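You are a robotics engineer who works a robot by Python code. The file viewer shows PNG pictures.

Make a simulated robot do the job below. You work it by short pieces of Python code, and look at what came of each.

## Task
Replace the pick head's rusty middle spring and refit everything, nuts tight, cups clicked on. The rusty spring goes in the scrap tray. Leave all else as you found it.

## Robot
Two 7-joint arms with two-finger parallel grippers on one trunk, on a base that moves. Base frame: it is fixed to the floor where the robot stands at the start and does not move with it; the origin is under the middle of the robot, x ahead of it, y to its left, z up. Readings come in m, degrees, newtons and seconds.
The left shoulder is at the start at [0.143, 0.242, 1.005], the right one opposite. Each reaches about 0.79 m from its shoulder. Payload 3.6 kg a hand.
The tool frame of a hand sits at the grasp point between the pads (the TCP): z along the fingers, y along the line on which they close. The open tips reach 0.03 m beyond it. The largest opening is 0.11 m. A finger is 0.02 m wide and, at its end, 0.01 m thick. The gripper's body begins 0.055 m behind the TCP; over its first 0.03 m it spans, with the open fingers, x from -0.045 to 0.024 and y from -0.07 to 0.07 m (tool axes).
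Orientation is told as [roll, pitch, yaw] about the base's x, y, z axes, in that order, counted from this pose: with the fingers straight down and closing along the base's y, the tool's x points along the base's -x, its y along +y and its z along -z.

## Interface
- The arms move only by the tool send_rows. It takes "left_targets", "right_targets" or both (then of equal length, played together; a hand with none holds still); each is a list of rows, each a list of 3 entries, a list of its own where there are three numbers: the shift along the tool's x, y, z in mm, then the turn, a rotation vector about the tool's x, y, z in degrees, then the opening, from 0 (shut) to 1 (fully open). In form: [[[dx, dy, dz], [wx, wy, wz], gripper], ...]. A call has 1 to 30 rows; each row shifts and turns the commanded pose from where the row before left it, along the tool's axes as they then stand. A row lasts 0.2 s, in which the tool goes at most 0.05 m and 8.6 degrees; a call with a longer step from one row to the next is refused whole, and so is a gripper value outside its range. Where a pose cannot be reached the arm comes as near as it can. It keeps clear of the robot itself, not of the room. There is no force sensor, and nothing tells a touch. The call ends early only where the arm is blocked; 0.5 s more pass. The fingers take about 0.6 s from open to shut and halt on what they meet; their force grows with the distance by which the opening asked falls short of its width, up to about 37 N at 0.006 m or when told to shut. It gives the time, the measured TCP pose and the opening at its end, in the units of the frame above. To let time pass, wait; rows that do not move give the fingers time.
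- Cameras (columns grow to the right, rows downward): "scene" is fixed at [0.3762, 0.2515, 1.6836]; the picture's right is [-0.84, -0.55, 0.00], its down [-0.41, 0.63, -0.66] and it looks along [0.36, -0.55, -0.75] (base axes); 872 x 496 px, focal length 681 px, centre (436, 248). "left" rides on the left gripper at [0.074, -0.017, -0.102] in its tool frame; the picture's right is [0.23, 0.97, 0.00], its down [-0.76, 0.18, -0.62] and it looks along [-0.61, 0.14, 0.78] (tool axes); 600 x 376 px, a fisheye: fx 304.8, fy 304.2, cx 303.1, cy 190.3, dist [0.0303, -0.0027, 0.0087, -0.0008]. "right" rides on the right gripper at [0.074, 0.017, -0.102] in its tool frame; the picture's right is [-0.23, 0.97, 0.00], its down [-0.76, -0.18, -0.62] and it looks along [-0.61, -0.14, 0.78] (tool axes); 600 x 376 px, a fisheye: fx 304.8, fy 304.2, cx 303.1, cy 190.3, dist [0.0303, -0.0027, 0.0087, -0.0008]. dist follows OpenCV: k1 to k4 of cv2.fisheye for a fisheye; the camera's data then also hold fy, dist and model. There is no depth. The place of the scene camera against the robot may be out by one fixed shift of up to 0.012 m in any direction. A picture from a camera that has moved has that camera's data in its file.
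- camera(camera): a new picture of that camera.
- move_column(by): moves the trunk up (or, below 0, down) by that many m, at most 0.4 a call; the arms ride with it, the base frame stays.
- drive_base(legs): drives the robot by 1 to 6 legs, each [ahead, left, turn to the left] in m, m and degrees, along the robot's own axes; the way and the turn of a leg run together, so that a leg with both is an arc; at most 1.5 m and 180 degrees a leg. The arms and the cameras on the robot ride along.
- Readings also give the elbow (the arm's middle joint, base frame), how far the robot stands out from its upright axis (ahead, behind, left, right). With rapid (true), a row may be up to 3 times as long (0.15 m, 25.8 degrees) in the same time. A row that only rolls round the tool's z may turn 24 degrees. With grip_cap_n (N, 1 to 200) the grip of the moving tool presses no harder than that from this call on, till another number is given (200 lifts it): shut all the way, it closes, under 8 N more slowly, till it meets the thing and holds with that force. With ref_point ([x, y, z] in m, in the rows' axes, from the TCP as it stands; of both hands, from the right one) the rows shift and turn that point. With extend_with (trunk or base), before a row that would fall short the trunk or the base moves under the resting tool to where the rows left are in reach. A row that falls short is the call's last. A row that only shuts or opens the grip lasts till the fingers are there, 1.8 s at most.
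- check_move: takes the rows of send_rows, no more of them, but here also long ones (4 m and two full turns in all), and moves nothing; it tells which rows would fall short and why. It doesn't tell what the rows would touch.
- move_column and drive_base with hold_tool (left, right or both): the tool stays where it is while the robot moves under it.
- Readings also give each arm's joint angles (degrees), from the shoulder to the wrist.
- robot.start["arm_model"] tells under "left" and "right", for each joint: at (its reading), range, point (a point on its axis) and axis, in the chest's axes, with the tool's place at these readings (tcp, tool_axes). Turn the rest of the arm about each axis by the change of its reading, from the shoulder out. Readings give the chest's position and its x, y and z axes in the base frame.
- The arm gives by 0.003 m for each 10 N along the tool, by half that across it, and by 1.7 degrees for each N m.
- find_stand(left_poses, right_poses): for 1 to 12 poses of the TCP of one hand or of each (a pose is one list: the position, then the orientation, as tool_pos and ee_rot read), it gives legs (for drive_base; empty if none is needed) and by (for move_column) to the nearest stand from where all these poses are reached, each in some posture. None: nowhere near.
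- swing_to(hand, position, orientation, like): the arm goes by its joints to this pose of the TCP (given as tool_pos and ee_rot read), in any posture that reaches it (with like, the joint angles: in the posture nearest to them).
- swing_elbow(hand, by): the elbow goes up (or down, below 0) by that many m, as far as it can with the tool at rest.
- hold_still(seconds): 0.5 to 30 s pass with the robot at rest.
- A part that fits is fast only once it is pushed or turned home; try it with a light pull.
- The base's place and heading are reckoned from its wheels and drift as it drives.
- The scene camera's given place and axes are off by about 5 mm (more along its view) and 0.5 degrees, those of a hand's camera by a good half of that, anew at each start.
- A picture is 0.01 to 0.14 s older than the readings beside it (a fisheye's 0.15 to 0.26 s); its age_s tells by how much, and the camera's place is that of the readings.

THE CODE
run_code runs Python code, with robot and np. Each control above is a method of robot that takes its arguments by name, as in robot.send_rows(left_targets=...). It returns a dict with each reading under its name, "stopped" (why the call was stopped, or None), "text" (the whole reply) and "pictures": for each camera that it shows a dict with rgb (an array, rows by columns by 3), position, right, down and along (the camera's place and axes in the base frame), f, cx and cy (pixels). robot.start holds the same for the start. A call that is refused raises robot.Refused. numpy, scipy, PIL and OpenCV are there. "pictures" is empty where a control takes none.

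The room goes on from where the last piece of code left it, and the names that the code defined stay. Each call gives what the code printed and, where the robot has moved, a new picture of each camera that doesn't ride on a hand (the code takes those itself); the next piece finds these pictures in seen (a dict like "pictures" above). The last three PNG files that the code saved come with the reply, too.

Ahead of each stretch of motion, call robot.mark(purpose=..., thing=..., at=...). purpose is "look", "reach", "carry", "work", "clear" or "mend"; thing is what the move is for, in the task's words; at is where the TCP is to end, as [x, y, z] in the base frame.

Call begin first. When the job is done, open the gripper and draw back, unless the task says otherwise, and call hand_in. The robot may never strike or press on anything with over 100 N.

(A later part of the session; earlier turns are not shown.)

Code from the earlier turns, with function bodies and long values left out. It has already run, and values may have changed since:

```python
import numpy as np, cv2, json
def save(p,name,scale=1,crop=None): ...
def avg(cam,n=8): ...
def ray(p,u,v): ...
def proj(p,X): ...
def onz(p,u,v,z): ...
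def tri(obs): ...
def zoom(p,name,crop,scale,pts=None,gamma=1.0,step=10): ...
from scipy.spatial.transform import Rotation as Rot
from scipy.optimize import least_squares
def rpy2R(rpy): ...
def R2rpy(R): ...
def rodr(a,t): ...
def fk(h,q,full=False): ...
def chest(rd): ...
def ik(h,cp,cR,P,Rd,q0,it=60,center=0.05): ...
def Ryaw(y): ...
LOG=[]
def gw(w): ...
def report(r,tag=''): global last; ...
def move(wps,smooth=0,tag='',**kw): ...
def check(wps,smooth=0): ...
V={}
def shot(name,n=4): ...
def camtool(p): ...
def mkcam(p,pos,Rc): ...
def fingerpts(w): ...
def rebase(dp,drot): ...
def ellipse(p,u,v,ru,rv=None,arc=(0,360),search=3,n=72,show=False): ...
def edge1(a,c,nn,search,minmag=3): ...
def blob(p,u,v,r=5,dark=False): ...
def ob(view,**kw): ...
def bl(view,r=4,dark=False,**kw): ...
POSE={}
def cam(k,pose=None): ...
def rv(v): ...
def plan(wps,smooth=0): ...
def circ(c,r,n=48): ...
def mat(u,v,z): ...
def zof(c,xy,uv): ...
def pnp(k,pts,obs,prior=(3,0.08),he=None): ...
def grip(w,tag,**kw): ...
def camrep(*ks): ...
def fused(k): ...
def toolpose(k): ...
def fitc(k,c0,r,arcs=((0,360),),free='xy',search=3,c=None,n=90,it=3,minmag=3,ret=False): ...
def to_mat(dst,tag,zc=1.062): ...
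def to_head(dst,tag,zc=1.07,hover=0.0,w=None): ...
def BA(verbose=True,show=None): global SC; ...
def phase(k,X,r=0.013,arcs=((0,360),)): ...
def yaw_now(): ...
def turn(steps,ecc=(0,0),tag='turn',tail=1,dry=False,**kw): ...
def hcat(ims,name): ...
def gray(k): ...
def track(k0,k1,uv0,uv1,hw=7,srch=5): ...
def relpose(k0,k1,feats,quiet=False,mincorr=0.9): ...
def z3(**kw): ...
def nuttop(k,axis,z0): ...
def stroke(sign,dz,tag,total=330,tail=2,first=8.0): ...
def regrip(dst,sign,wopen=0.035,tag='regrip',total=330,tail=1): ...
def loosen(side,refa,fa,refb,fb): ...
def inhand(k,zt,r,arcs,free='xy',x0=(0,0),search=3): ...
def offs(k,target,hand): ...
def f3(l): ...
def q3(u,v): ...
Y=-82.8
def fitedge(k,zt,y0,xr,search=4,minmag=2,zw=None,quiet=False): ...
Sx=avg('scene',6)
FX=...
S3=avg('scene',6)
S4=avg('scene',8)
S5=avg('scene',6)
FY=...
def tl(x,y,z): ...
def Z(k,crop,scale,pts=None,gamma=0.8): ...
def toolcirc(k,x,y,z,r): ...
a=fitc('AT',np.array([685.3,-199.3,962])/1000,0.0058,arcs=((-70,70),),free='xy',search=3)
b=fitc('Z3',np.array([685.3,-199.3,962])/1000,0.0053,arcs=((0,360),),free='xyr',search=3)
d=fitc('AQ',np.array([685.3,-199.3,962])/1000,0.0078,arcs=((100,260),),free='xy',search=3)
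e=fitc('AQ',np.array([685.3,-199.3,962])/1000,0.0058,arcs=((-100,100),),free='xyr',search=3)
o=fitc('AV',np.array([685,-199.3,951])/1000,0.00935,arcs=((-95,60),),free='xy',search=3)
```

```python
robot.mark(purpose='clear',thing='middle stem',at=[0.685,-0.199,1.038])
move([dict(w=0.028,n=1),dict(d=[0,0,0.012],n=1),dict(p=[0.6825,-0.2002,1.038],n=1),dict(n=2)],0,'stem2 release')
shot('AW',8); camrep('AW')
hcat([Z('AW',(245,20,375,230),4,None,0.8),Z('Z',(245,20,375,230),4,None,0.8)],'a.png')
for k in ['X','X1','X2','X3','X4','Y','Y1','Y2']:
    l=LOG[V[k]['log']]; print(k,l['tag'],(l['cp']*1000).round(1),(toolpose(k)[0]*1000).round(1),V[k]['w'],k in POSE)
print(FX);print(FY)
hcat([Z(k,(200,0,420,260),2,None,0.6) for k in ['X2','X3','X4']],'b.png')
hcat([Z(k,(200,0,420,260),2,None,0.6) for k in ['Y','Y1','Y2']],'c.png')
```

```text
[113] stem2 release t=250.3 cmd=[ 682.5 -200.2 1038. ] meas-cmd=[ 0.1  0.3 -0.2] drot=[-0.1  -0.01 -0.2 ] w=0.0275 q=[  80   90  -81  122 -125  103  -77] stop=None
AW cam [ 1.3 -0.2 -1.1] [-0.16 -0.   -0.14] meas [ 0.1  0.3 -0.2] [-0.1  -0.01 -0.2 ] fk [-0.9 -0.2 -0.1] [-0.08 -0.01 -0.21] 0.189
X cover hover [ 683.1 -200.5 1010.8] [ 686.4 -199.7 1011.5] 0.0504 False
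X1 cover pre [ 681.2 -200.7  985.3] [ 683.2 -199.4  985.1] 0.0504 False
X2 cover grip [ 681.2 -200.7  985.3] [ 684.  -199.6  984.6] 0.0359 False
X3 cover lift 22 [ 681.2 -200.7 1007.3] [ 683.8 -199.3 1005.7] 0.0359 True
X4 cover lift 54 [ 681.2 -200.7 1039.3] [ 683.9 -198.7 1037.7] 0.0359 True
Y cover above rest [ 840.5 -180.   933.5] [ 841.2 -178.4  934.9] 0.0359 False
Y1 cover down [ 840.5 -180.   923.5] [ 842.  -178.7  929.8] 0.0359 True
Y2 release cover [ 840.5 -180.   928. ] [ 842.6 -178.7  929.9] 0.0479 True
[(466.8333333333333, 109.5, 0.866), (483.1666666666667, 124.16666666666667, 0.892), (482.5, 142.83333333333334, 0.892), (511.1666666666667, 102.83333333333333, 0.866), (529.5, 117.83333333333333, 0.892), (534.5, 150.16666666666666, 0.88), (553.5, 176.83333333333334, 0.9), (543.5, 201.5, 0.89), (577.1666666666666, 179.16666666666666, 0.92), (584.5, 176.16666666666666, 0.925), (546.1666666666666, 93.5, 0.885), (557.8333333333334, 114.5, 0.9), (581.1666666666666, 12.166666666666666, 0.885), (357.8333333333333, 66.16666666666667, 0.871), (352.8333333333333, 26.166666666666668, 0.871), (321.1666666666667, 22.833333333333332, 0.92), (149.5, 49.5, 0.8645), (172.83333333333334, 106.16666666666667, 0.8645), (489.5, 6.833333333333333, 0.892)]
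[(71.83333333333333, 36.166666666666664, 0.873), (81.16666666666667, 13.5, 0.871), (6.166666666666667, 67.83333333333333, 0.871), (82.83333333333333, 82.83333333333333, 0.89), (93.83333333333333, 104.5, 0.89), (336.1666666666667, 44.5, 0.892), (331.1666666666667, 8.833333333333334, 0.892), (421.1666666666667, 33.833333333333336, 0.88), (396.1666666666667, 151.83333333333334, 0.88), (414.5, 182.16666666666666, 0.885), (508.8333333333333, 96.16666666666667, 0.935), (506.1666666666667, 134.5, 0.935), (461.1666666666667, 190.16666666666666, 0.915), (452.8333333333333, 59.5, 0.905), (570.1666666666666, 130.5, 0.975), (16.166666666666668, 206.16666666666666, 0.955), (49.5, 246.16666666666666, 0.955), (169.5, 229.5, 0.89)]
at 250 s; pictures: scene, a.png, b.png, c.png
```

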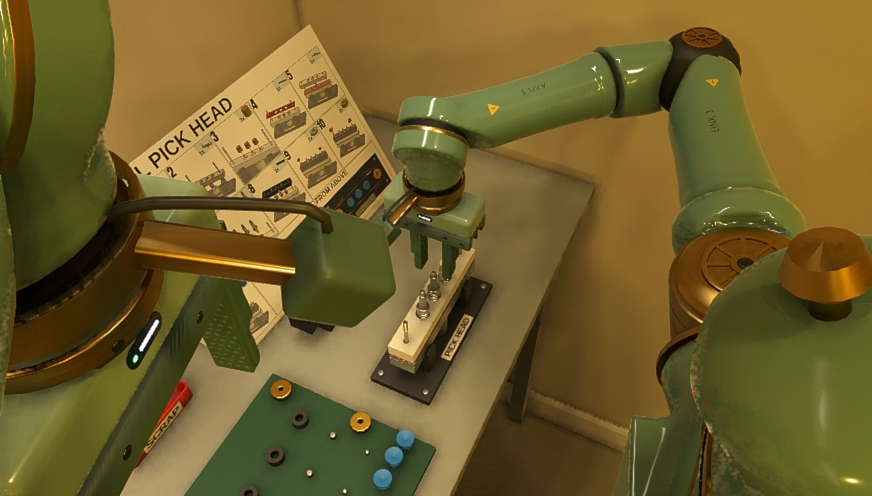

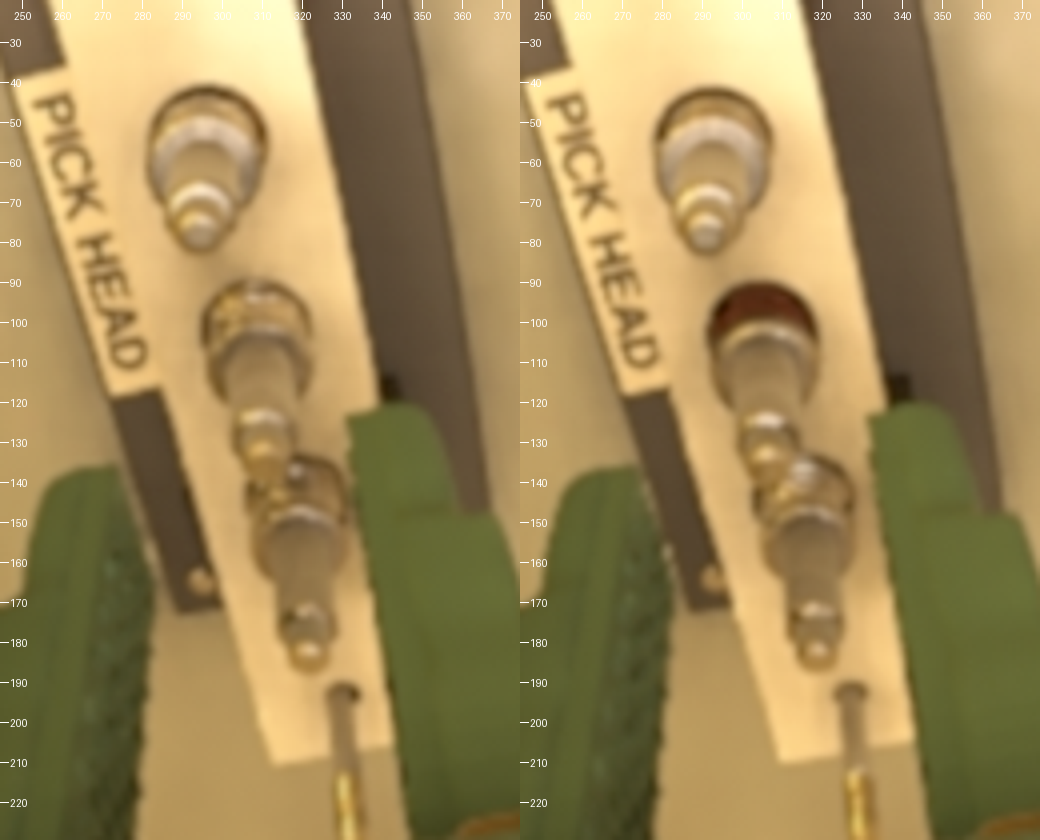

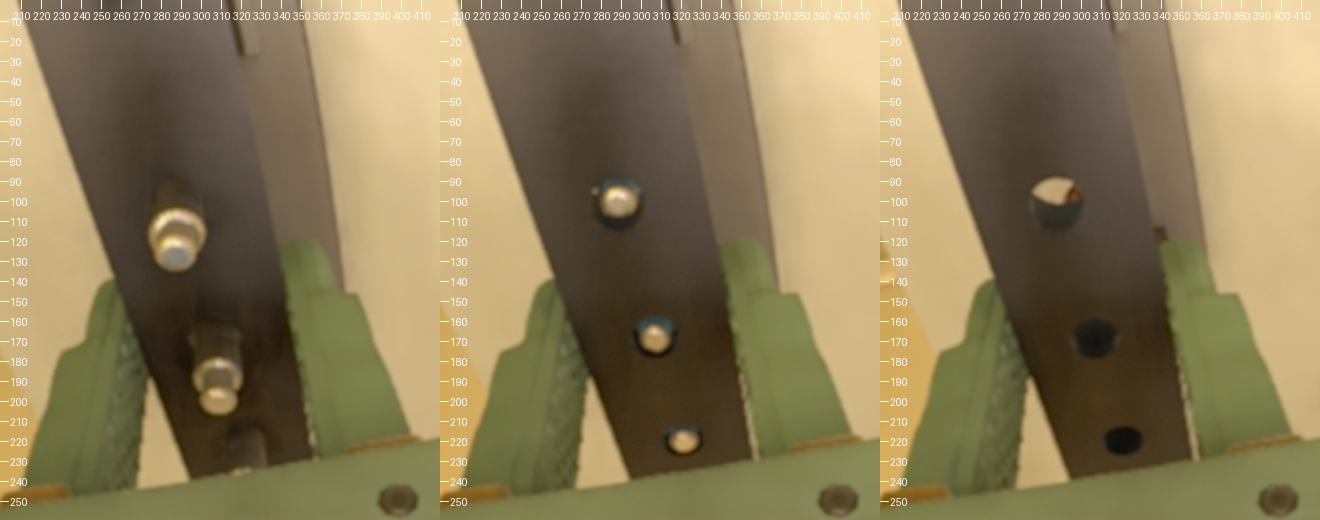

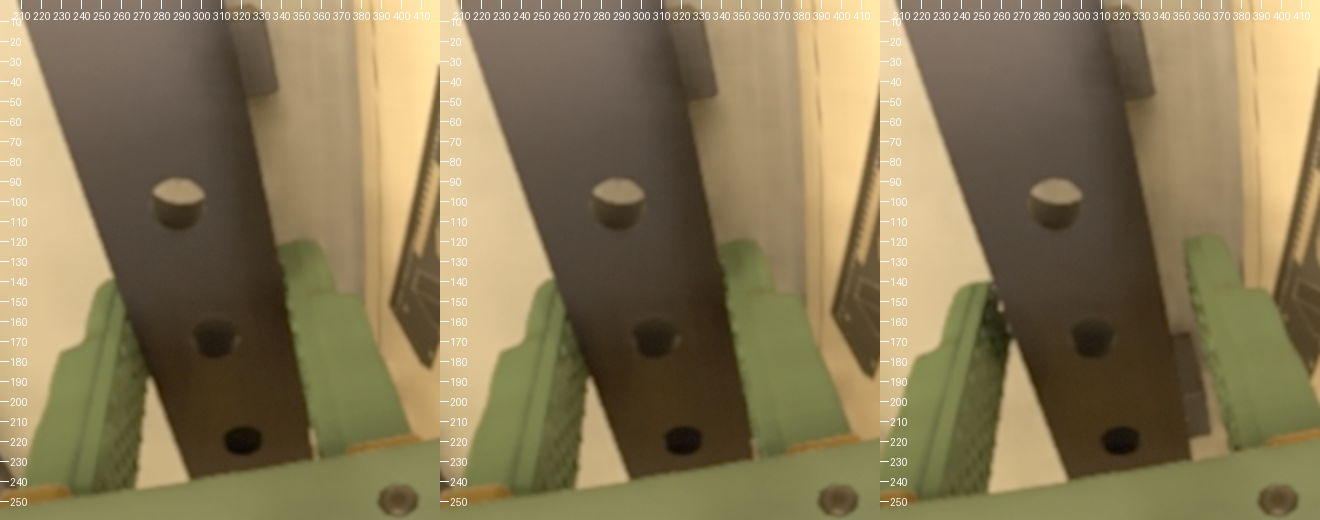

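```python
robot.mark(purpose='reach',thing='cover',at=[0.8426,-0.1787,0.930])
move([dict(p=[0.72,-0.195,1.042],n=1),dict(p=[0.80,-0.185,1.02],w=0.050,v=42),dict(p=[0.8405,-0.180,0.985],n=2),dict(p=[0.8405,-0.180,0.955],n=1),dict(n=2)],1,'cover2 hover')
shot('AX',8); camrep('AX')
relpose('Y1','AX',FY)
for k in ['X2','X4','Y','Y1','Y2','AX']:
    T,Rt=toolpose(k)
    if k in('X2',): continue
    if k=='AX': zt=(T[2]-0.9201)*1000
    else: zt=9.8
    for x0 in (33.2,-1.0,-35.0):
        inhand(k,zt,0.0055,((0,360),),'xy',(x0,0))
Z('AX',(200,0,420,260),3,None,0.6).save('a.png')
```

```text
[114] cover2 hover t=252.1 cmd=[ 840.5 -180.   955. ] meas-cmd=[ 2.5 -1.3  0.5] drot=[-0.11  0.09 -0.2 ] w=0.0498 q=[  75   62  -80   76 -126   96  -92] stop=None
AX cam [ 4.  -1.6  0.4] [-0.14 -0.03 -0.27] meas [ 2.5 -1.3  0.5] [-0.11  0.09 -0.2 ] fk [ 1.5 -0.5  0.5] [-0.07  0.1  -0.13] 0.172
  AX vs Y1: n=12/18 rms=2.29 T=[ 843.72 -179.95  955.28] T-cmd=[3.22 0.05 0.28] sd=[0.18 0.23 0.28]
  X4 circle W=[ 679.7 -165.7 1027.5] r=5.50 tool=[33.39 -0.07  9.8 ] n=81/90 mad=0.48
  X4 circle W=[ 684.1 -199.8 1027.9] r=5.50 tool=[-1.01  0.04  9.8 ] n=73/90 mad=0.22
  X4 circle W=[ 688.3 -233.5 1028.3] r=5.50 tool=[-34.96   0.01   9.8 ] n=90/90 mad=0.09
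  Y circle W=[ 837.2 -145.4  925. ] r=5.50 tool=[33.27  0.12  9.8 ] n=85/90 mad=0.42
  Y circle W=[ 841.3 -179.4  925.1] r=5.50 tool=[-1.   -0.01  9.8 ] n=59/90 mad=0.15
  Y circle W=[ 845.6 -213.1  925.3] r=5.50 tool=[-34.98   0.01   9.8 ] n=90/90 mad=0.09
  Y1 circle W=[ 838.  -145.7  920. ] r=5.50 tool=[33.25  0.09  9.8 ] n=85/90 mad=0.39
  Y1 circle W=[ 842.  -179.7  920. ] r=5.50 tool=[-0.96 -0.07  9.8 ] n=63/90 mad=0.23
  Y1 circle W=[ 846.3 -213.4  920. ] r=5.50 tool=[-34.97  -0.01   9.8 ] n=90/90 mad=0.12
  Y2 circle W=[ 838.  -145.7  920.1] r=5.50 tool=[33.34 -0.48  9.8 ] n=87/90 mad=0.36
  Y2 circle W=[ 842.3 -179.7  920.1] r=5.50 tool=[-0.93 -0.41  9.8 ] n=67/90 mad=0.13
  Y2 circle W=[ 846.4 -213.4  920.1] r=5.50 tool=[-34.89  -0.53   9.8 ] n=90/90 mad=0.14
  AX circle W=[ 838.1 -145.4  919.8] r=5.50 tool=[35.23 -1.25 35.17] n=76/90 mad=0.30
  AX circle W=[ 843.1 -179.   920.1] r=5.50 tool=[ 1.31 -0.33 35.16] n=56/90 mad=0.39
  AX circle W=[ 846.5 -213.   920.4] r=5.50 tool=[-32.8   -1.08  35.16] n=76/90 mad=0.27
at 252 s; pictures: scene, a.png
```

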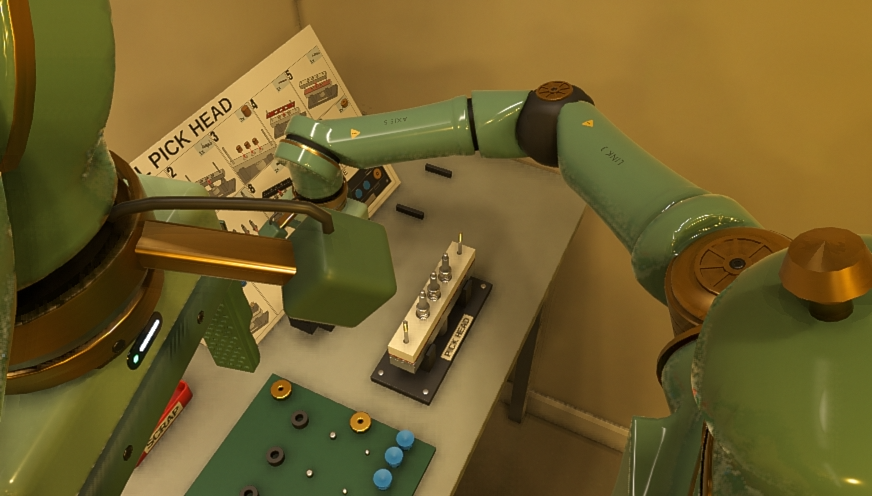

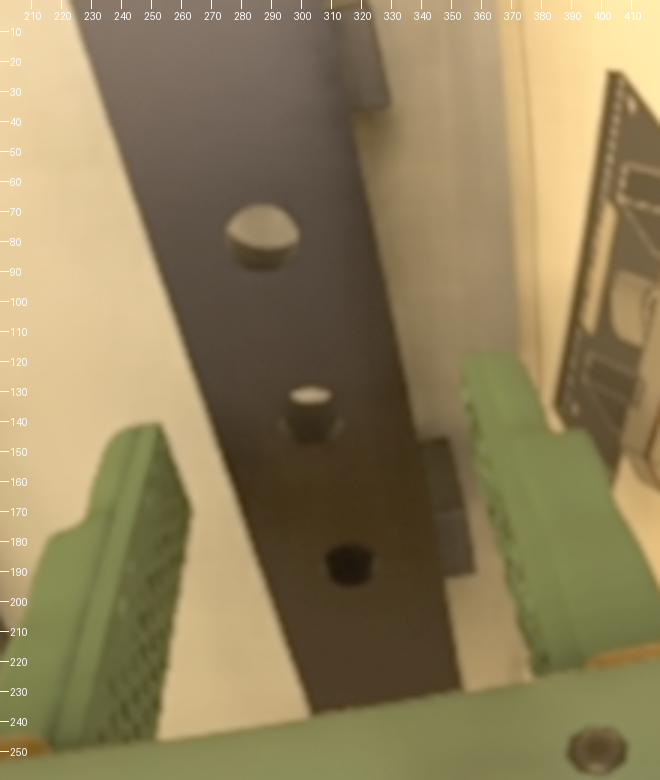

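```python
move([dict(p=[0.8393,-0.1783,0.941],n=1),dict(p=[0.8393,-0.1783,0.9296],n=2),dict(n=2)],0,'cover2 pre')
shot('AY',8); camrep('AY')
relpose('Y1','AY',FY)
for x0 in (33.2,-1.0,-35.0):
    inhand('AY',(toolpose('AY')[0][2]-0.9201)*1000,0.0055,((0,360),),'xy',(x0,0))
for k in ['X4','Y1','AY']:
    zt=9.8
    fitedge(k,zt,-18,((20,70),)); 
```

```text
[115] cover2 pre t=253.2 cmd=[ 839.3 -178.3  929.6] meas-cmd=[ 4.3  0.3 -1.2] drot=[-0.11  0.09 -0.2 ] w=0.0498 q=[  73   60  -82   74 -124   91  -90] stop=None
AY cam [ 5.3  0.5 -2.3] [-0.14  0.02 -0.25] meas [ 4.3  0.3 -1.2] [-0.11  0.09 -0.2 ] fk [ 4.7  0.6 -0. ] [-0.08  0.   -0.19] 0.172
  AY vs Y1: n=13/18 rms=0.27 T=[ 843.77 -177.25  929.52] T-cmd=[ 4.47  1.05 -0.08] sd=[0.1  0.07 0.09]
  AY circle W=[ 838.4 -145.7  920.1] r=5.50 tool=[32.   -1.46  9.42] n=87/90 mad=0.49
  AY circle W=[ 842.5 -179.7  920.1] r=5.50 tool=[-2.28 -1.51  9.42] n=70/90 mad=0.20
  AY circle W=[ 846.7 -213.5  920.1] r=5.50 tool=[-36.3   -1.51   9.42] n=90/90 mad=0.12
  X4 edge y=-17.85 ang=-0.14 n=34/34 mad=0.03
  Y1 edge y=-17.85 ang=-0.14 n=34/34 mad=0.04
  AY edge y=-19.50 ang=-0.19 n=34/34 mad=0.04
at 253 s; pictures: scene
```

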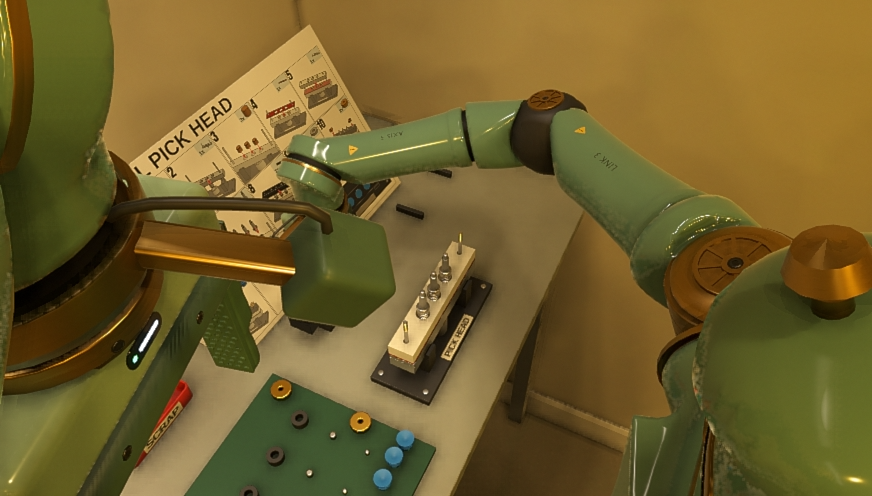

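```python
move([dict(p=[0.8383,-0.1796,0.9298],n=1),dict(w=0.026,n=1),dict(n=1)],0,'cover2 grip')
shot('AZ',6)
for x0 in (33.2,-1.0,-35.0):
    inhand('AZ',9.8,0.0055,((0,360),),'xy',(x0,0))
fitedge('AZ',9.8,-18,((20,70),))
robot.mark(purpose='carry',thing='cover',at=[0.684,-0.1995,0.985])
wps=[dict(d=[0,0,0.012],n=1),dict(d=[0,0,0.035],n=1),dict(p=[0.825,-0.182,1.035],v=30),dict(p=[0.78,-0.188,1.062],v=30),dict(p=[0.70,-0.198,1.062],v=30),dict(p=[0.6812,-0.2007,1.052],n=2),dict(p=[0.6812,-0.2007,1.0393],n=2),dict(n=2)]
move(wps,1,'cover2 over')
shot('BA',8); camrep('BA')
for x0 in (33.2,-1.0,-35.0):
    inhand('BA',9.8,0.0055,((0,360),),'xy',(x0,0))
fitedge('BA',9.8,-18,((20,70),))
relpose('X4','BA',FX)
hcat([Z(k,(0,0,600,376),1,None,0.7) for k in ['X4','BA']],'a.png')
```

```text
[116] cover2 grip t=254.8 cmd=[ 838.3 -179.6  929.8] meas-cmd=[ 2.5  0.  -1.5] drot=[-0.11  0.09 -0.2 ] w=0.0358 q=[  72   61  -82   75 -124   91  -90] stop=None
  AZ circle W=[ 836.7 -147.4  917.9] r=5.50 tool=[32.11 -0.09  9.8 ] n=86/90 mad=0.42
  AZ circle W=[ 841.1 -181.6  918. ] r=5.50 tool=[-2.33  0.13  9.8 ] n=58/90 mad=0.26
  AZ circle W=[ 845.2 -215.4  918. ] r=5.50 tool=[-36.42  -0.01   9.8 ] n=90/90 mad=0.14
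  AZ edge y=-17.94 ang=-0.20 n=34/34 mad=0.05
[117] cover2 over t=258.0 cmd=[ 681.2 -200.7 1039.3] meas-cmd=[-0.5  0.6 -0.5] drot=[-0.1  -0.01 -0.1 ] w=0.0358 q=[  82   91  -82  122 -125  103  -77] stop=None
BA cam [ 2.6 -1.3 -1.1] [-0.03 -0.03 -0.26] meas [-0.5  0.6 -0.5] [-0.1  -0.01 -0.1 ] fk [ 1.9 -1.3  0.2] [-0.07 -0.15 -0.15] 0.171
  BA circle W=[ 677.8 -168.7 1028.8] r=5.50 tool=[32.11 -0.09  9.8 ] n=75/90 mad=0.47
  BA circle W=[ 682.  -202.8 1028.8] r=5.50 tool=[-2.32 -0.01  9.8 ] n=76/90 mad=0.17
  BA circle W=[ 686.2 -236.7 1028.8] r=5.50 tool=[-36.42  -0.03   9.8 ] n=90/90 mad=0.20
  BA edge y=-17.95 ang=-0.19 n=34/34 mad=0.05
  BA vs X4: n=14/19 rms=0.31 T=[ 681.24 -200.07 1036.85] T-cmd=[ 0.04  0.63 -2.45] sd=[0.38 0.51 0.27]
at 258 s; pictures: scene, a.png
```

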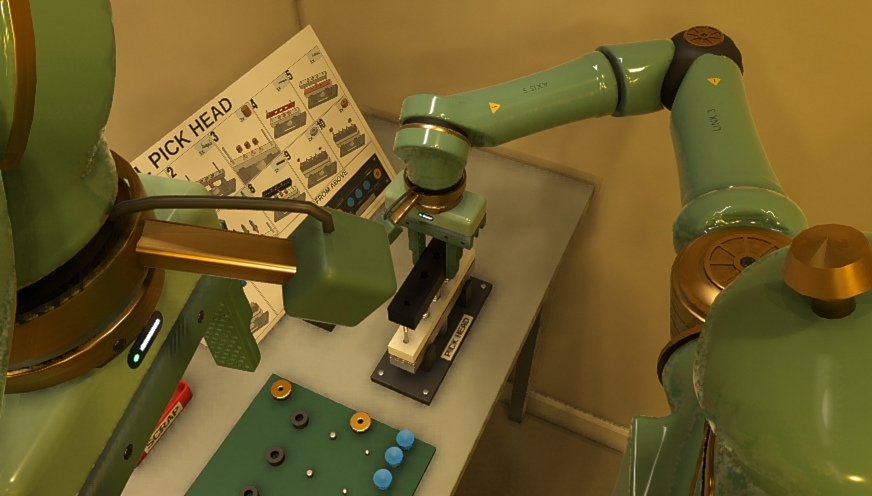

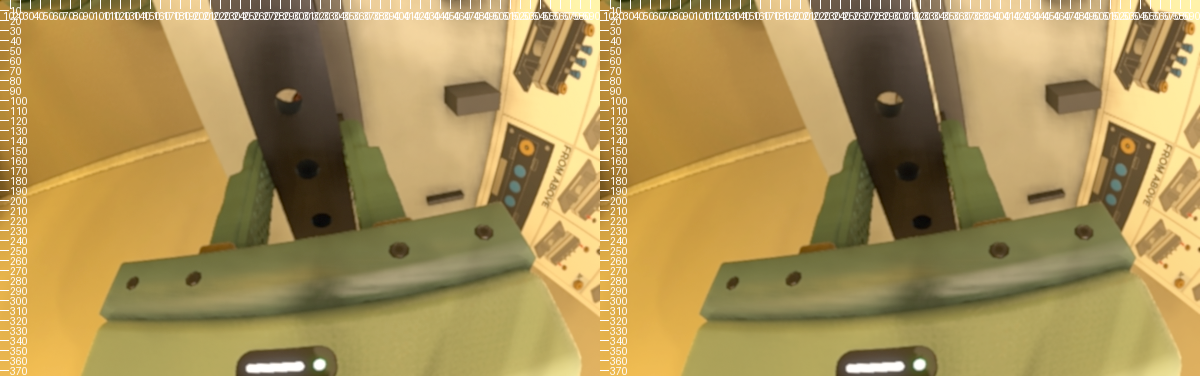

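```python
move([dict(p=[0.6828,-0.1990,1.0365],n=1),dict(p=[0.6828,-0.1990,1.0315],n=1),dict(n=2)],0,'cover2 align')
shot('BB',8); camrep('BB')
relpose('X4','BB',FX)
def dR(k): return np.degrees(Rot.from_matrix(toolpose(k)[1]@Ryaw(Y).T).as_rotvec()).round(2)
for k in ['X2','X3','X4','BA','BB']: print(k,(toolpose(k)[0]*1000).round(2),dR(k))
hcat([Z(k,(220,0,380,240),3,None,0.6) for k in ['X4','BB']],'a.png')
s=avg('scene',8); V['sBB']=s
Z(s,(375,265,455,375),8,None,0.7).save('b.png')
```

```text
[118] cover2 align t=258.9 cmd=[ 682.8 -199.  1031.5] meas-cmd=[ 1.5  0.7 -0.7] drot=[-0.11  0.09 -0.1 ] w=0.0358 q=[  81   90  -82  122 -125  101  -76] stop=None
BB cam [ 2.  -0.5 -1.1] [-0.07  0.   -0.13] meas [ 1.5  0.7 -0.7] [-0.11  0.09 -0.1 ] fk [ 1.8 -0.2  0.3] [-0.11 -0.08 -0.05] 0.171
  BB vs X4: n=15/19 rms=0.49 T=[ 686.14 -198.77 1033.75] T-cmd=[3.34 0.23 2.25] sd=[0.2  0.34 0.35]
X2 [ 684.05 -199.65  984.57] [-0.19 -0.16  0.  ]
X3 [ 683.8  -199.32 1005.66] [-0.43 -0.1  -0.07]
X4 [ 683.92 -198.67 1037.69] [-0.64 -0.07 -0.11]
BA [ 681.24 -200.07 1036.85] [-0.48 -0.5  -0.27]
BB [ 686.14 -198.77 1033.75] [-0.17  0.69 -0.  ]
at 259 s; pictures: scene, a.png, b.png
```

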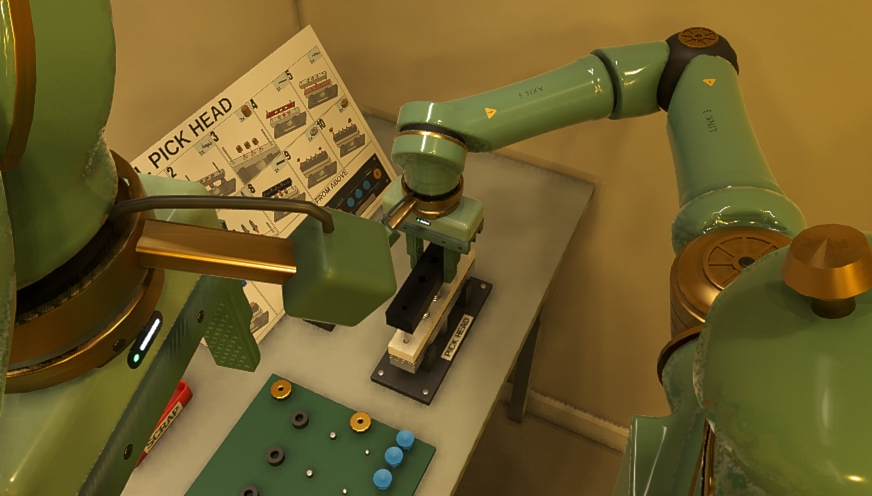

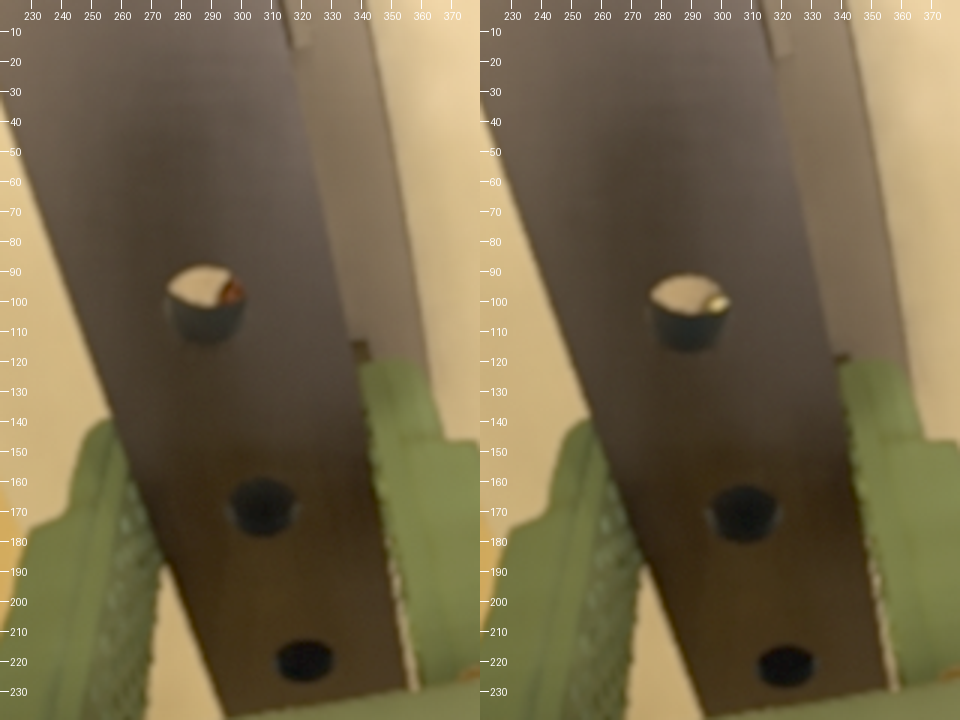

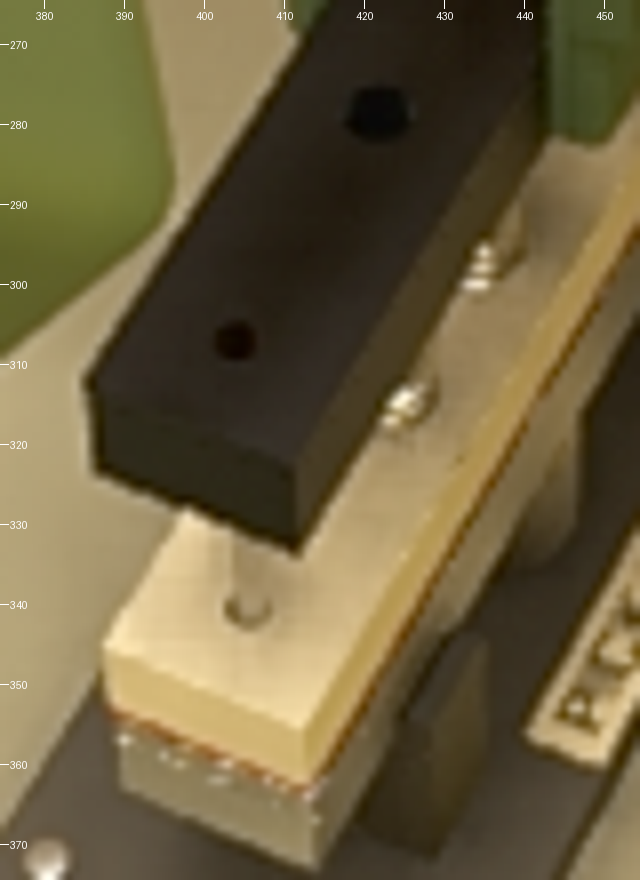

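```python
def reproj(k0,feats,k1):
    c0=cam(k0); c1=cam(k1); out=[]
    for u,v,z in feats:
        P=onz(c0,u,v,z); uv=proj(c1,np.array([P]))[0]
        if 10<uv[0]<590 and 8<uv[1]<366: out.append((uv[0],uv[1],z))
    return out
FX4=reproj('X2',FX,'X4')
for k in ['BA','BB']:
    POSE.pop(k,None); relpose('X2',k,FX); print(dR(k))
    POSE.pop(k,None); relpose('X4',k,FX4); print(dR(k))
im=Z('X4',(0,0,600,376),2,[f[:2] for f in FX4],0.7); im.save('a.png')
print([ (n,type(globals()[n])) for n in ['Sx','S3','S4','S5']])
```

```text
BA vs X2: n=16/19 rms=0.52 T=[ 681.97 -199.68 1038.56] T-cmd=[ 0.77  1.02 -0.74] sd=[0.4  0.73 0.26]
[-0.58 -0.14 -0.23]
  BA vs X4: n=16/17 rms=0.05 T=[ 681.94 -200.39 1038.68] T-cmd=[ 0.74  0.31 -0.62] sd=[0.25 0.46 0.18]
[-0.39 -0.16 -0.17]
  BB vs X2: n=17/19 rms=0.47 T=[ 683.69 -197.74 1030.  ] T-cmd=[ 0.89  1.26 -1.5 ] sd=[0.28 0.63 0.2 ]
[-0.53 -0.23 -0.05]
  BB vs X4: n=17/17 rms=0.07 T=[ 684.34 -198.51 1030.45] T-cmd=[ 1.54  0.49 -1.05] sd=[0.17 0.38 0.18]
[-0.27 -0.08 -0.05]
[('Sx', <class 'dict'>), ('S3', <class 'dict'>), ('S4', <class 'dict'>), ('S5', <class 'dict'>)]
at 259 s; pictures: a.png
```

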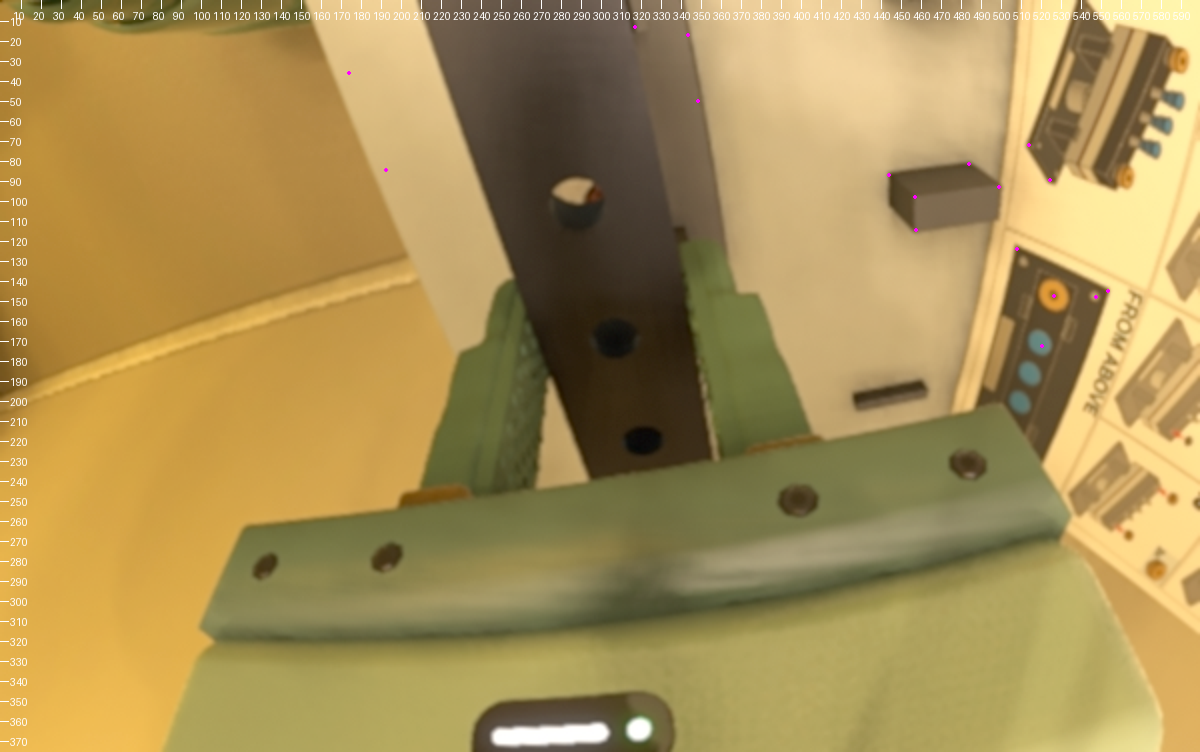

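```python
camrep('X2','X3','X4','Z','AW','BA','BB')
def reltr(k0,k1,feats,mincorr=0.9,sr=0.06):
    P0=fused(k0); c0=cam(k0,P0); F=fused(k1); c1=cam(k1,F); X=[];U=[];Wt=[]
    for u,v,z in feats:
        P_=onz(c0,u,v,z); t=track(k0,k1,(u,v),proj(c1,P_))
        if t is None or t[1]<mincorr: continue
        w,e=np.linalg.eigh(t[2]); w=np.where(w<0.08,0,w); X.append(P_);U.append(t[0]);Wt.append((e*np.sqrt(w)).T)
    X=np.array(X);U=np.array(U);Wt=np.array(Wt)
    def f(x):
        c=cam(k1,(F[0]+x[:3]/1000,rv(np.radians(x[3:]))@F[1]))
        return np.r_[np.einsum('nij,nj->ni',Wt,proj(c,X)-U).ravel()/0.15,x[:3]/3,x[3:]/sr]
    s=least_squares(f,np.zeros(6),loss='soft_l1',f_scale=1.5); T=F[0]+s.x[:3]/1000; R=rv(np.radians(s.x[3:]))@F[1]
    print(f"  {k1}-{k0}: n={len(X)} rms={np.sqrt(np.mean((s.fun[:-6]*.15)**2)):.2f} dT={np.round((T-P0[0])*1000,2)} dR={np.degrees(Rot.from_matrix(R@P0[1].T).as_rotvec()).round(2)}")
    return T-P0[0]
for k in ['BA','BB','AW','Z','Z3','X3']: reltr('X4',k,FX4)
reltr('X3','BB',reproj('X2',FX,'X3')); reltr('X2','BB',FX)
hcat([Z(s_,(380,290,425,350),8,None,0.6) for s_ in [S3,S4,S5,V['sBB']]],'a.png')
```

```text
X2 cam [ 4.   0.3 -1.9] [-0.19 -0.18  0.06] meas [2.7 0.8 0.2] [-0.19 -0.12 -0.1 ] fk [1.8 1.8 0.4] [-0.2  -0.08 -0.11] 0.183
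X3 cam [ 2.9 -0.5 -0.8] [-0.24 -0.09 -0.03] meas [ 2.7 -0.3 -1.1] [-0.2  -0.02 -0.1 ] fk [ 1.9  0.9 -1.2] [-0.14 -0.14 -0.1 ] 0.183
X4 cam [ 4.1 -1.1 -0.7] [-0.26 -0.03 -0.05] meas [ 3.4  0.6 -1.7] [-0.2  -0.02 -0.1 ] fk [ 2.3  0.8 -1.7] [-0.19 -0.09 -0.14] 0.182
Z cam [ 2.6 -0.  -0.2] [-0.1  -0.28 -0.12] meas [1.4 0.6 0. ] [-0.17 -0.22 -0.1 ] fk [1.5 1.1 0.4] [-0.21 -0.2  -0.19] 0.181
AW cam [ 1.3 -0.2 -1.1] [-0.16 -0.   -0.14] meas [ 0.1  0.3 -0.2] [-0.1  -0.01 -0.2 ] fk [-0.9 -0.2 -0.1] [-0.08 -0.01 -0.21] 0.189
BA cam [ 2.6 -1.3 -1.1] [-0.03 -0.03 -0.26] meas [-0.5  0.6 -0.5] [-0.1  -0.01 -0.1 ] fk [ 1.9 -1.3  0.2] [-0.07 -0.15 -0.15] 0.171
BB cam [ 2.  -0.5 -1.1] [-0.07  0.   -0.13] meas [ 1.5  0.7 -0.7] [-0.11  0.09 -0.1 ] fk [ 1.8 -0.2  0.3] [-0.11 -0.08 -0.05] 0.171
  BA-X4: n=16 rms=0.05 dT=[-1.72 -1.36  1.13] dR=[ 0.16 -0.02 -0.11]
  BB-X4: n=17 rms=0.08 dT=[ 0.45  0.95 -7.19] dR=[0.17 0.02 0.01]
  AW-X4: n=10 rms=0.07 dT=[-1.37  0.58 -0.3 ] dR=[ 0.1  -0.02 -0.04]
  Z-X4: n=10 rms=0.05 dT=[-0.09  0.52  0.39] dR=[ 0.1  -0.21  0.  ]
  Z3-X4: n=10 rms=0.08 dT=[-1.    1.54 -4.69] dR=[ 0.07 -0.21  0.01]
  X3-X4: n=17 rms=0.32 dT=[  0.15  -0.1  -31.82] dR=[ 0.14  0.05 -0.  ]
  BB-X3: n=17 rms=0.27 dT=[ 0.13  1.47 24.64] dR=[-0.02 -0.06 -0.04]
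  BB-X2: n=17 rms=0.51 dT=[-0.15  1.1  45.62] dR=[-0.01 -0.04 -0.06]
at 259 s; pictures: a.png
```

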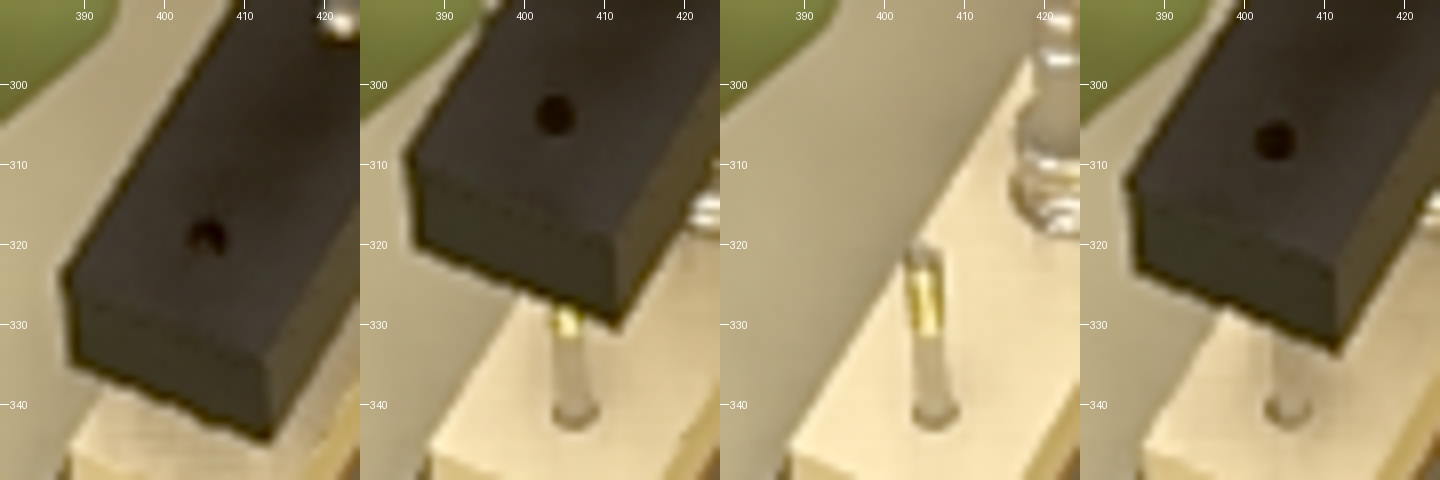

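```python
import cv2
def sshift(a,b,u,v,h=7,s=4):
    A=cv2.cvtColor(a['rgb'],cv2.COLOR_RGB2GRAY).astype(np.float32);B=cv2.cvtColor(b['rgb'],cv2.COLOR_RGB2GRAY).astype(np.float32)
    t=cv2.resize(A[v-h:v+h+1,u-h:u+h+1],None,fx=8,fy=8,interpolation=cv2.INTER_CUBIC)[8:-8,8:-8]; w=cv2.resize(B[v-h-s:v+h+s+1,u-h-s:u+h+s+1],None,fx=8,fy=8,interpolation=cv2.INTER_CUBIC)[8:-8,8:-8]
    m=cv2.matchTemplate(w,t,cv2.TM_CCOEFF_NORMED); j,i=np.unravel_index(m.argmax(),m.shape); return np.array([i/8-s,j/8-s]),round(float(m.max()),3)
for nm,(u,v) in dict(screw1=(380,372),screw2=(426,391),label=(455,340),cream1=(389,347),cream2=(412,360),stud=(406,340),nut=(360,421),cup=(405,439)).items():
    print(nm,[sshift(S5,V[k],u,v) for k in ['sAM','sAQ','sAT','sBB']])
hcat([Z(s_,(370,310,440,390),7,None,0.6) for s_ in [S5,V['sAT'],V['sBB']]],'a.png')
```

```text
screw1 [(array([0., 0.]), 0.999), (array([0., 0.]), 0.999), (array([0., 0.]), 0.999), (array([0., 0.]), 1.0)]
screw2 [(array([0., 0.]), 0.998), (array([0., 0.]), 0.998), (array([0., 0.]), 0.997), (array([0.   , 0.125]), 0.993)]
label [(array([0., 0.]), 0.999), (array([0., 0.]), 0.999), (array([0., 0.]), 0.999), (array([0., 0.]), 0.989)]
cream1 [(array([-0.625, -0.125]), 0.98), (array([-0.625, -0.125]), 0.982), (array([-0.625, -0.125]), 0.982), (array([-0.625, -0.125]), 0.968)]
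cream2 [(array([-0.75, -0.25]), 0.969), (array([-0.75, -0.25]), 0.964), (array([-0.75, -0.25]), 0.963), (array([-0.75, -0.25]), 0.961)]
stud [(array([-0.5 , -0.25]), 0.93), (array([-0.375, -0.25 ]), 0.933), (array([-0.375, -0.25 ]), 0.926), (array([-0.625,  0.   ]), 0.821)]
nut [(array([0., 0.]), 1.0), (array([0., 0.]), 0.999), (array([0., 0.]), 1.0), (array([0., 0.]), 0.999)]
cup [(array([0., 0.]), 0.998), (array([0., 0.]), 0.999), (array([0., 0.]), 0.998), (array([0., 0.]), 0.998)]
at 259 s; pictures: a.png
```

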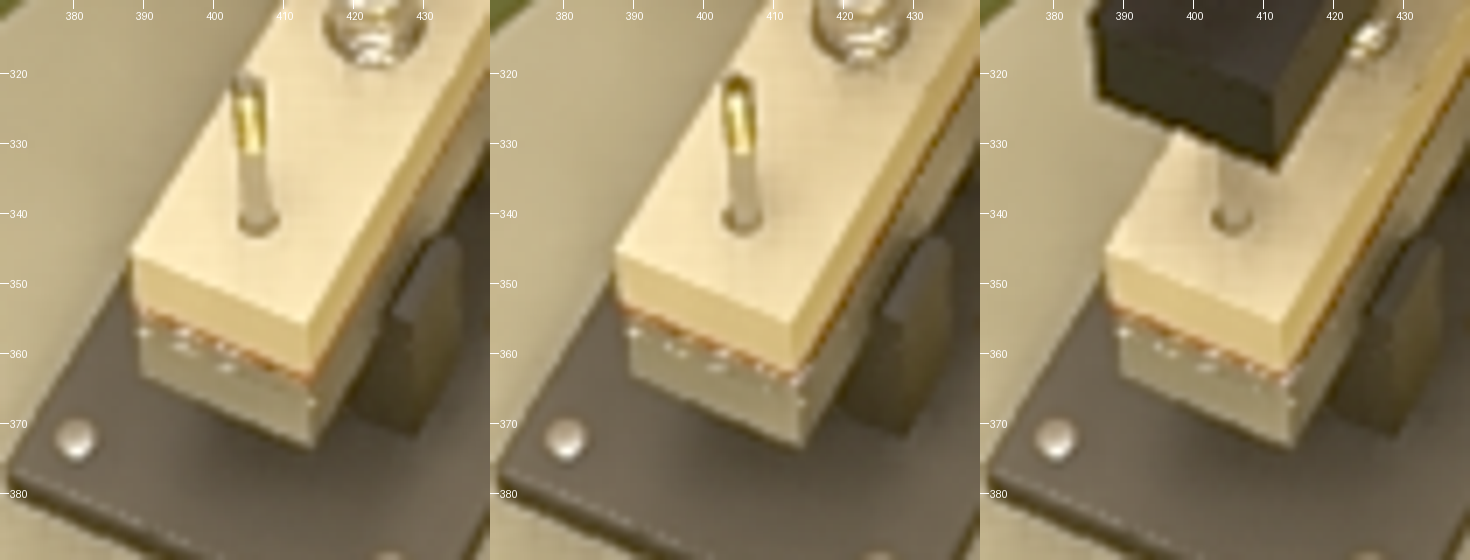

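```python
move([dict(p=[0.6825,-0.1991,1.0205],n=3),dict(n=2)],0,'cover2 on studs')
shot('BC',6); camrep('BC')
reltr('X3','BC',reproj('X2',FX,'X3'))
for x0 in (33.2,-35.0):
    inhand('BC',9.8,0.0055,((0,360),),'xy',(x0,0))
s=avg('scene',8); V['sBC']=s
hcat([Z('BC',(250,60,360,240),4,None,0.6),Z(s,(375,265,455,375),6,None,0.7)],'a.png')
```

```text
[119] cover2 on studs t=260.0 cmd=[ 682.5 -199.1 1020.5] meas-cmd=[ 1.8 -0.5  0.5] drot=[-0.1  -0.01 -0.1 ] w=0.0358 q=[  79   90  -83  122 -125   99  -75] stop=None
BC cam [ 2.1 -1.6 -0.7] [-0.12 -0.08 -0.09] meas [ 1.8 -0.5  0.5] [-0.1  -0.01 -0.1 ] fk [ 2.1 -0.6 -0.1] [-0.13 -0.1  -0.08] 0.171
  BC-X3: n=17 rms=0.15 dT=[ 0.26  1.37 13.49] dR=[ 0.01 -0.13  0.03]
  BC circle W=[ 679.9 -167.8 1010.6] r=5.50 tool=[32.08 -0.12  9.8 ] n=85/90 mad=0.51
  BC circle W=[ 688.5 -235.8 1010.8] r=5.50 tool=[-36.43  -0.     9.8 ] n=90/90 mad=0.20
at 260 s; pictures: scene, a.png
```

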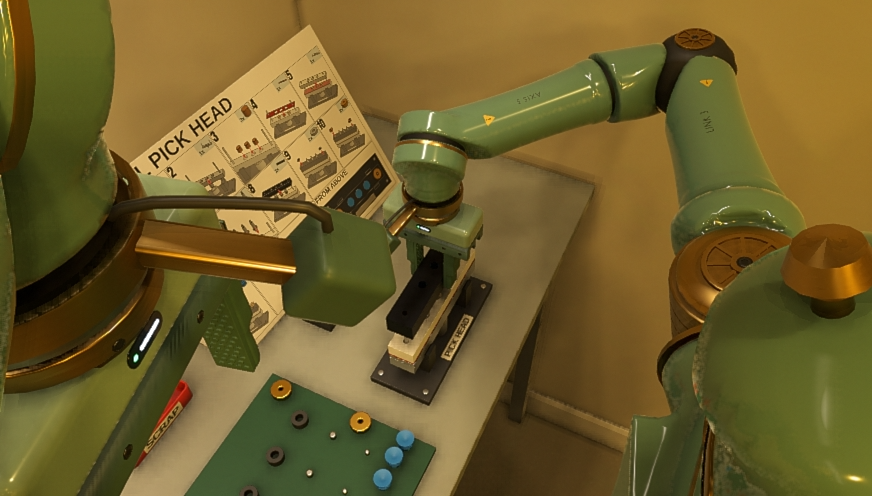

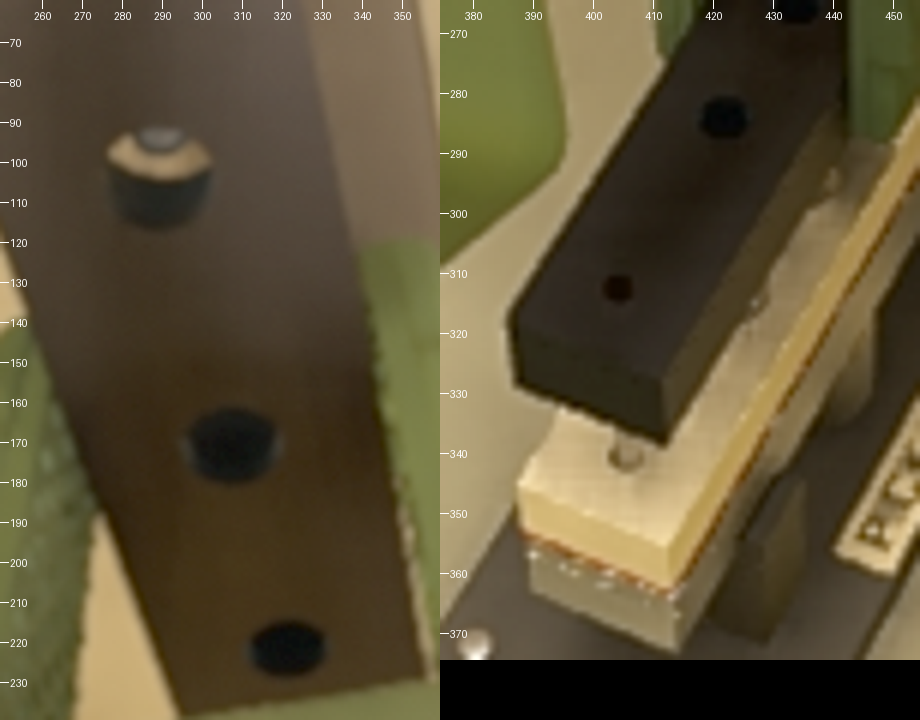

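```python
move([dict(p=[0.6822,-0.1992,1.0025],n=5),dict(n=2)],0,'cover2 on stems')
shot('BD',6); camrep('BD')
reltr('X3','BD',reproj('X2',FX,'X3'))
s=avg('scene',8); V['sBD']=s
hcat([Z('BD',(250,60,360,240),4,None,0.6),Z(s,(375,265,455,375),6,None,0.7)],'a.png')
```

```text
[120] cover2 on stems t=261.5 cmd=[ 682.2 -199.2 1002.5] meas-cmd=[2.1 0.1 0.6] drot=[-0.11  0.09 -0.2 ] w=0.0358 q=[  77   89  -85  121 -126   95  -73] stop=None
BD cam [ 3.8 -1.4  0. ] [-0.09 -0.05 -0.1 ] meas [2.1 0.1 0.6] [-0.11  0.09 -0.2 ] fk [ 3.3 -0.6  0.3] [-0.11 -0.1  -0.31] 0.171
  BD-X3: n=17 rms=0.12 dT=[ 1.09  0.66 -4.23] dR=[ 0.12 -0.01 -0.02]
at 262 s; pictures: scene, a.png
```

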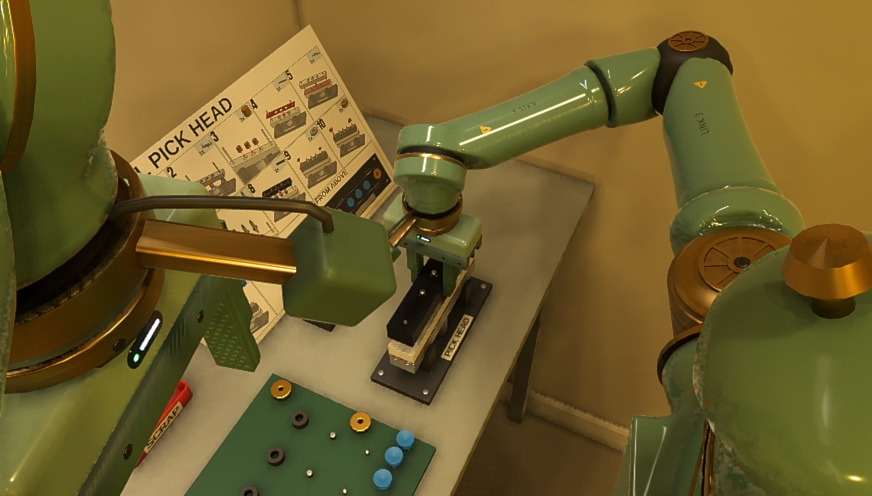

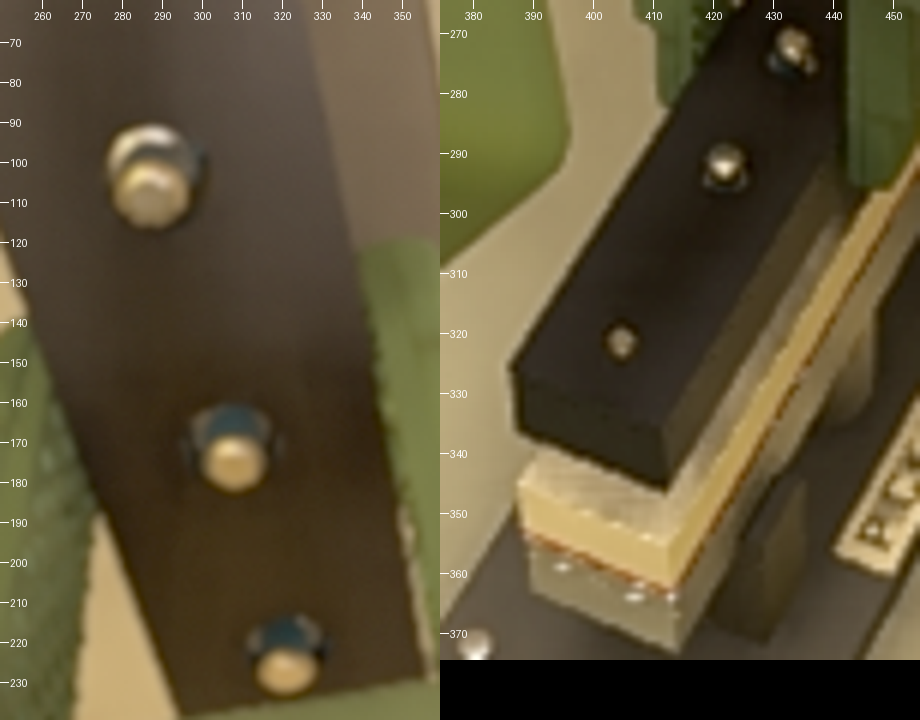

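```python
move([dict(p=[0.6813,-0.1991,0.9935],n=2),dict(p=[0.6812,-0.1991,0.9840],n=3),dict(n=2)],0,'cover2 seat')
shot('BE',6); camrep('BE')
reltr('X2','BE',FX)
for x0 in (33.2,):
    pass
fitedge('BE',9.8,-18,((20,70),)); fitedge('X2',9.8,-18,((20,70),))
s=avg('scene',8); V['sBE']=s
print([sshift(Sx,s,u,v) for u,v in [(389,337),(412,346),(389,350),(412,360),(380,372)]])
hcat([Z('BE',(250,60,360,240),4,None,0.6),Z(s,(375,265,455,375),6,None,0.7),Z(Sx,(375,265,455,375),6,None,0.7)],'a.png')
```

```text
[121] cover2 seat t=263.0 cmd=[ 681.2 -199.1  984. ] meas-cmd=[2.8 1.5 0.6] drot=[-0.11  0.09 -0.1 ] w=0.0358 q=[  75   88  -86  120 -126   92  -71] stop=None
BE cam [ 3.  -0.  -0.7] [-0.11 -0.03 -0.11] meas [2.8 1.5 0.6] [-0.11  0.09 -0.1 ] fk [2.2 0.6 0.8] [-0.15  0.06 -0.18] 0.17
  BE-X2: n=17 rms=0.08 dT=[-0.3   1.99 -0.27] dR=[ 0.08  0.13 -0.03]
  BE edge y=-17.96 ang=-0.17 n=34/34 mad=0.04
  X2 edge y=-17.85 ang=-0.14 n=34/34 mad=0.04
[(array([-0.125,  0.625]), 0.999), (array([0.125, 0.75 ]), 0.981), (array([-0.375,  0.375]), 0.967), (array([-0.75 ,  0.375]), 0.89), (array([0., 0.]), 1.0)]
at 263 s; pictures: scene, a.png
```

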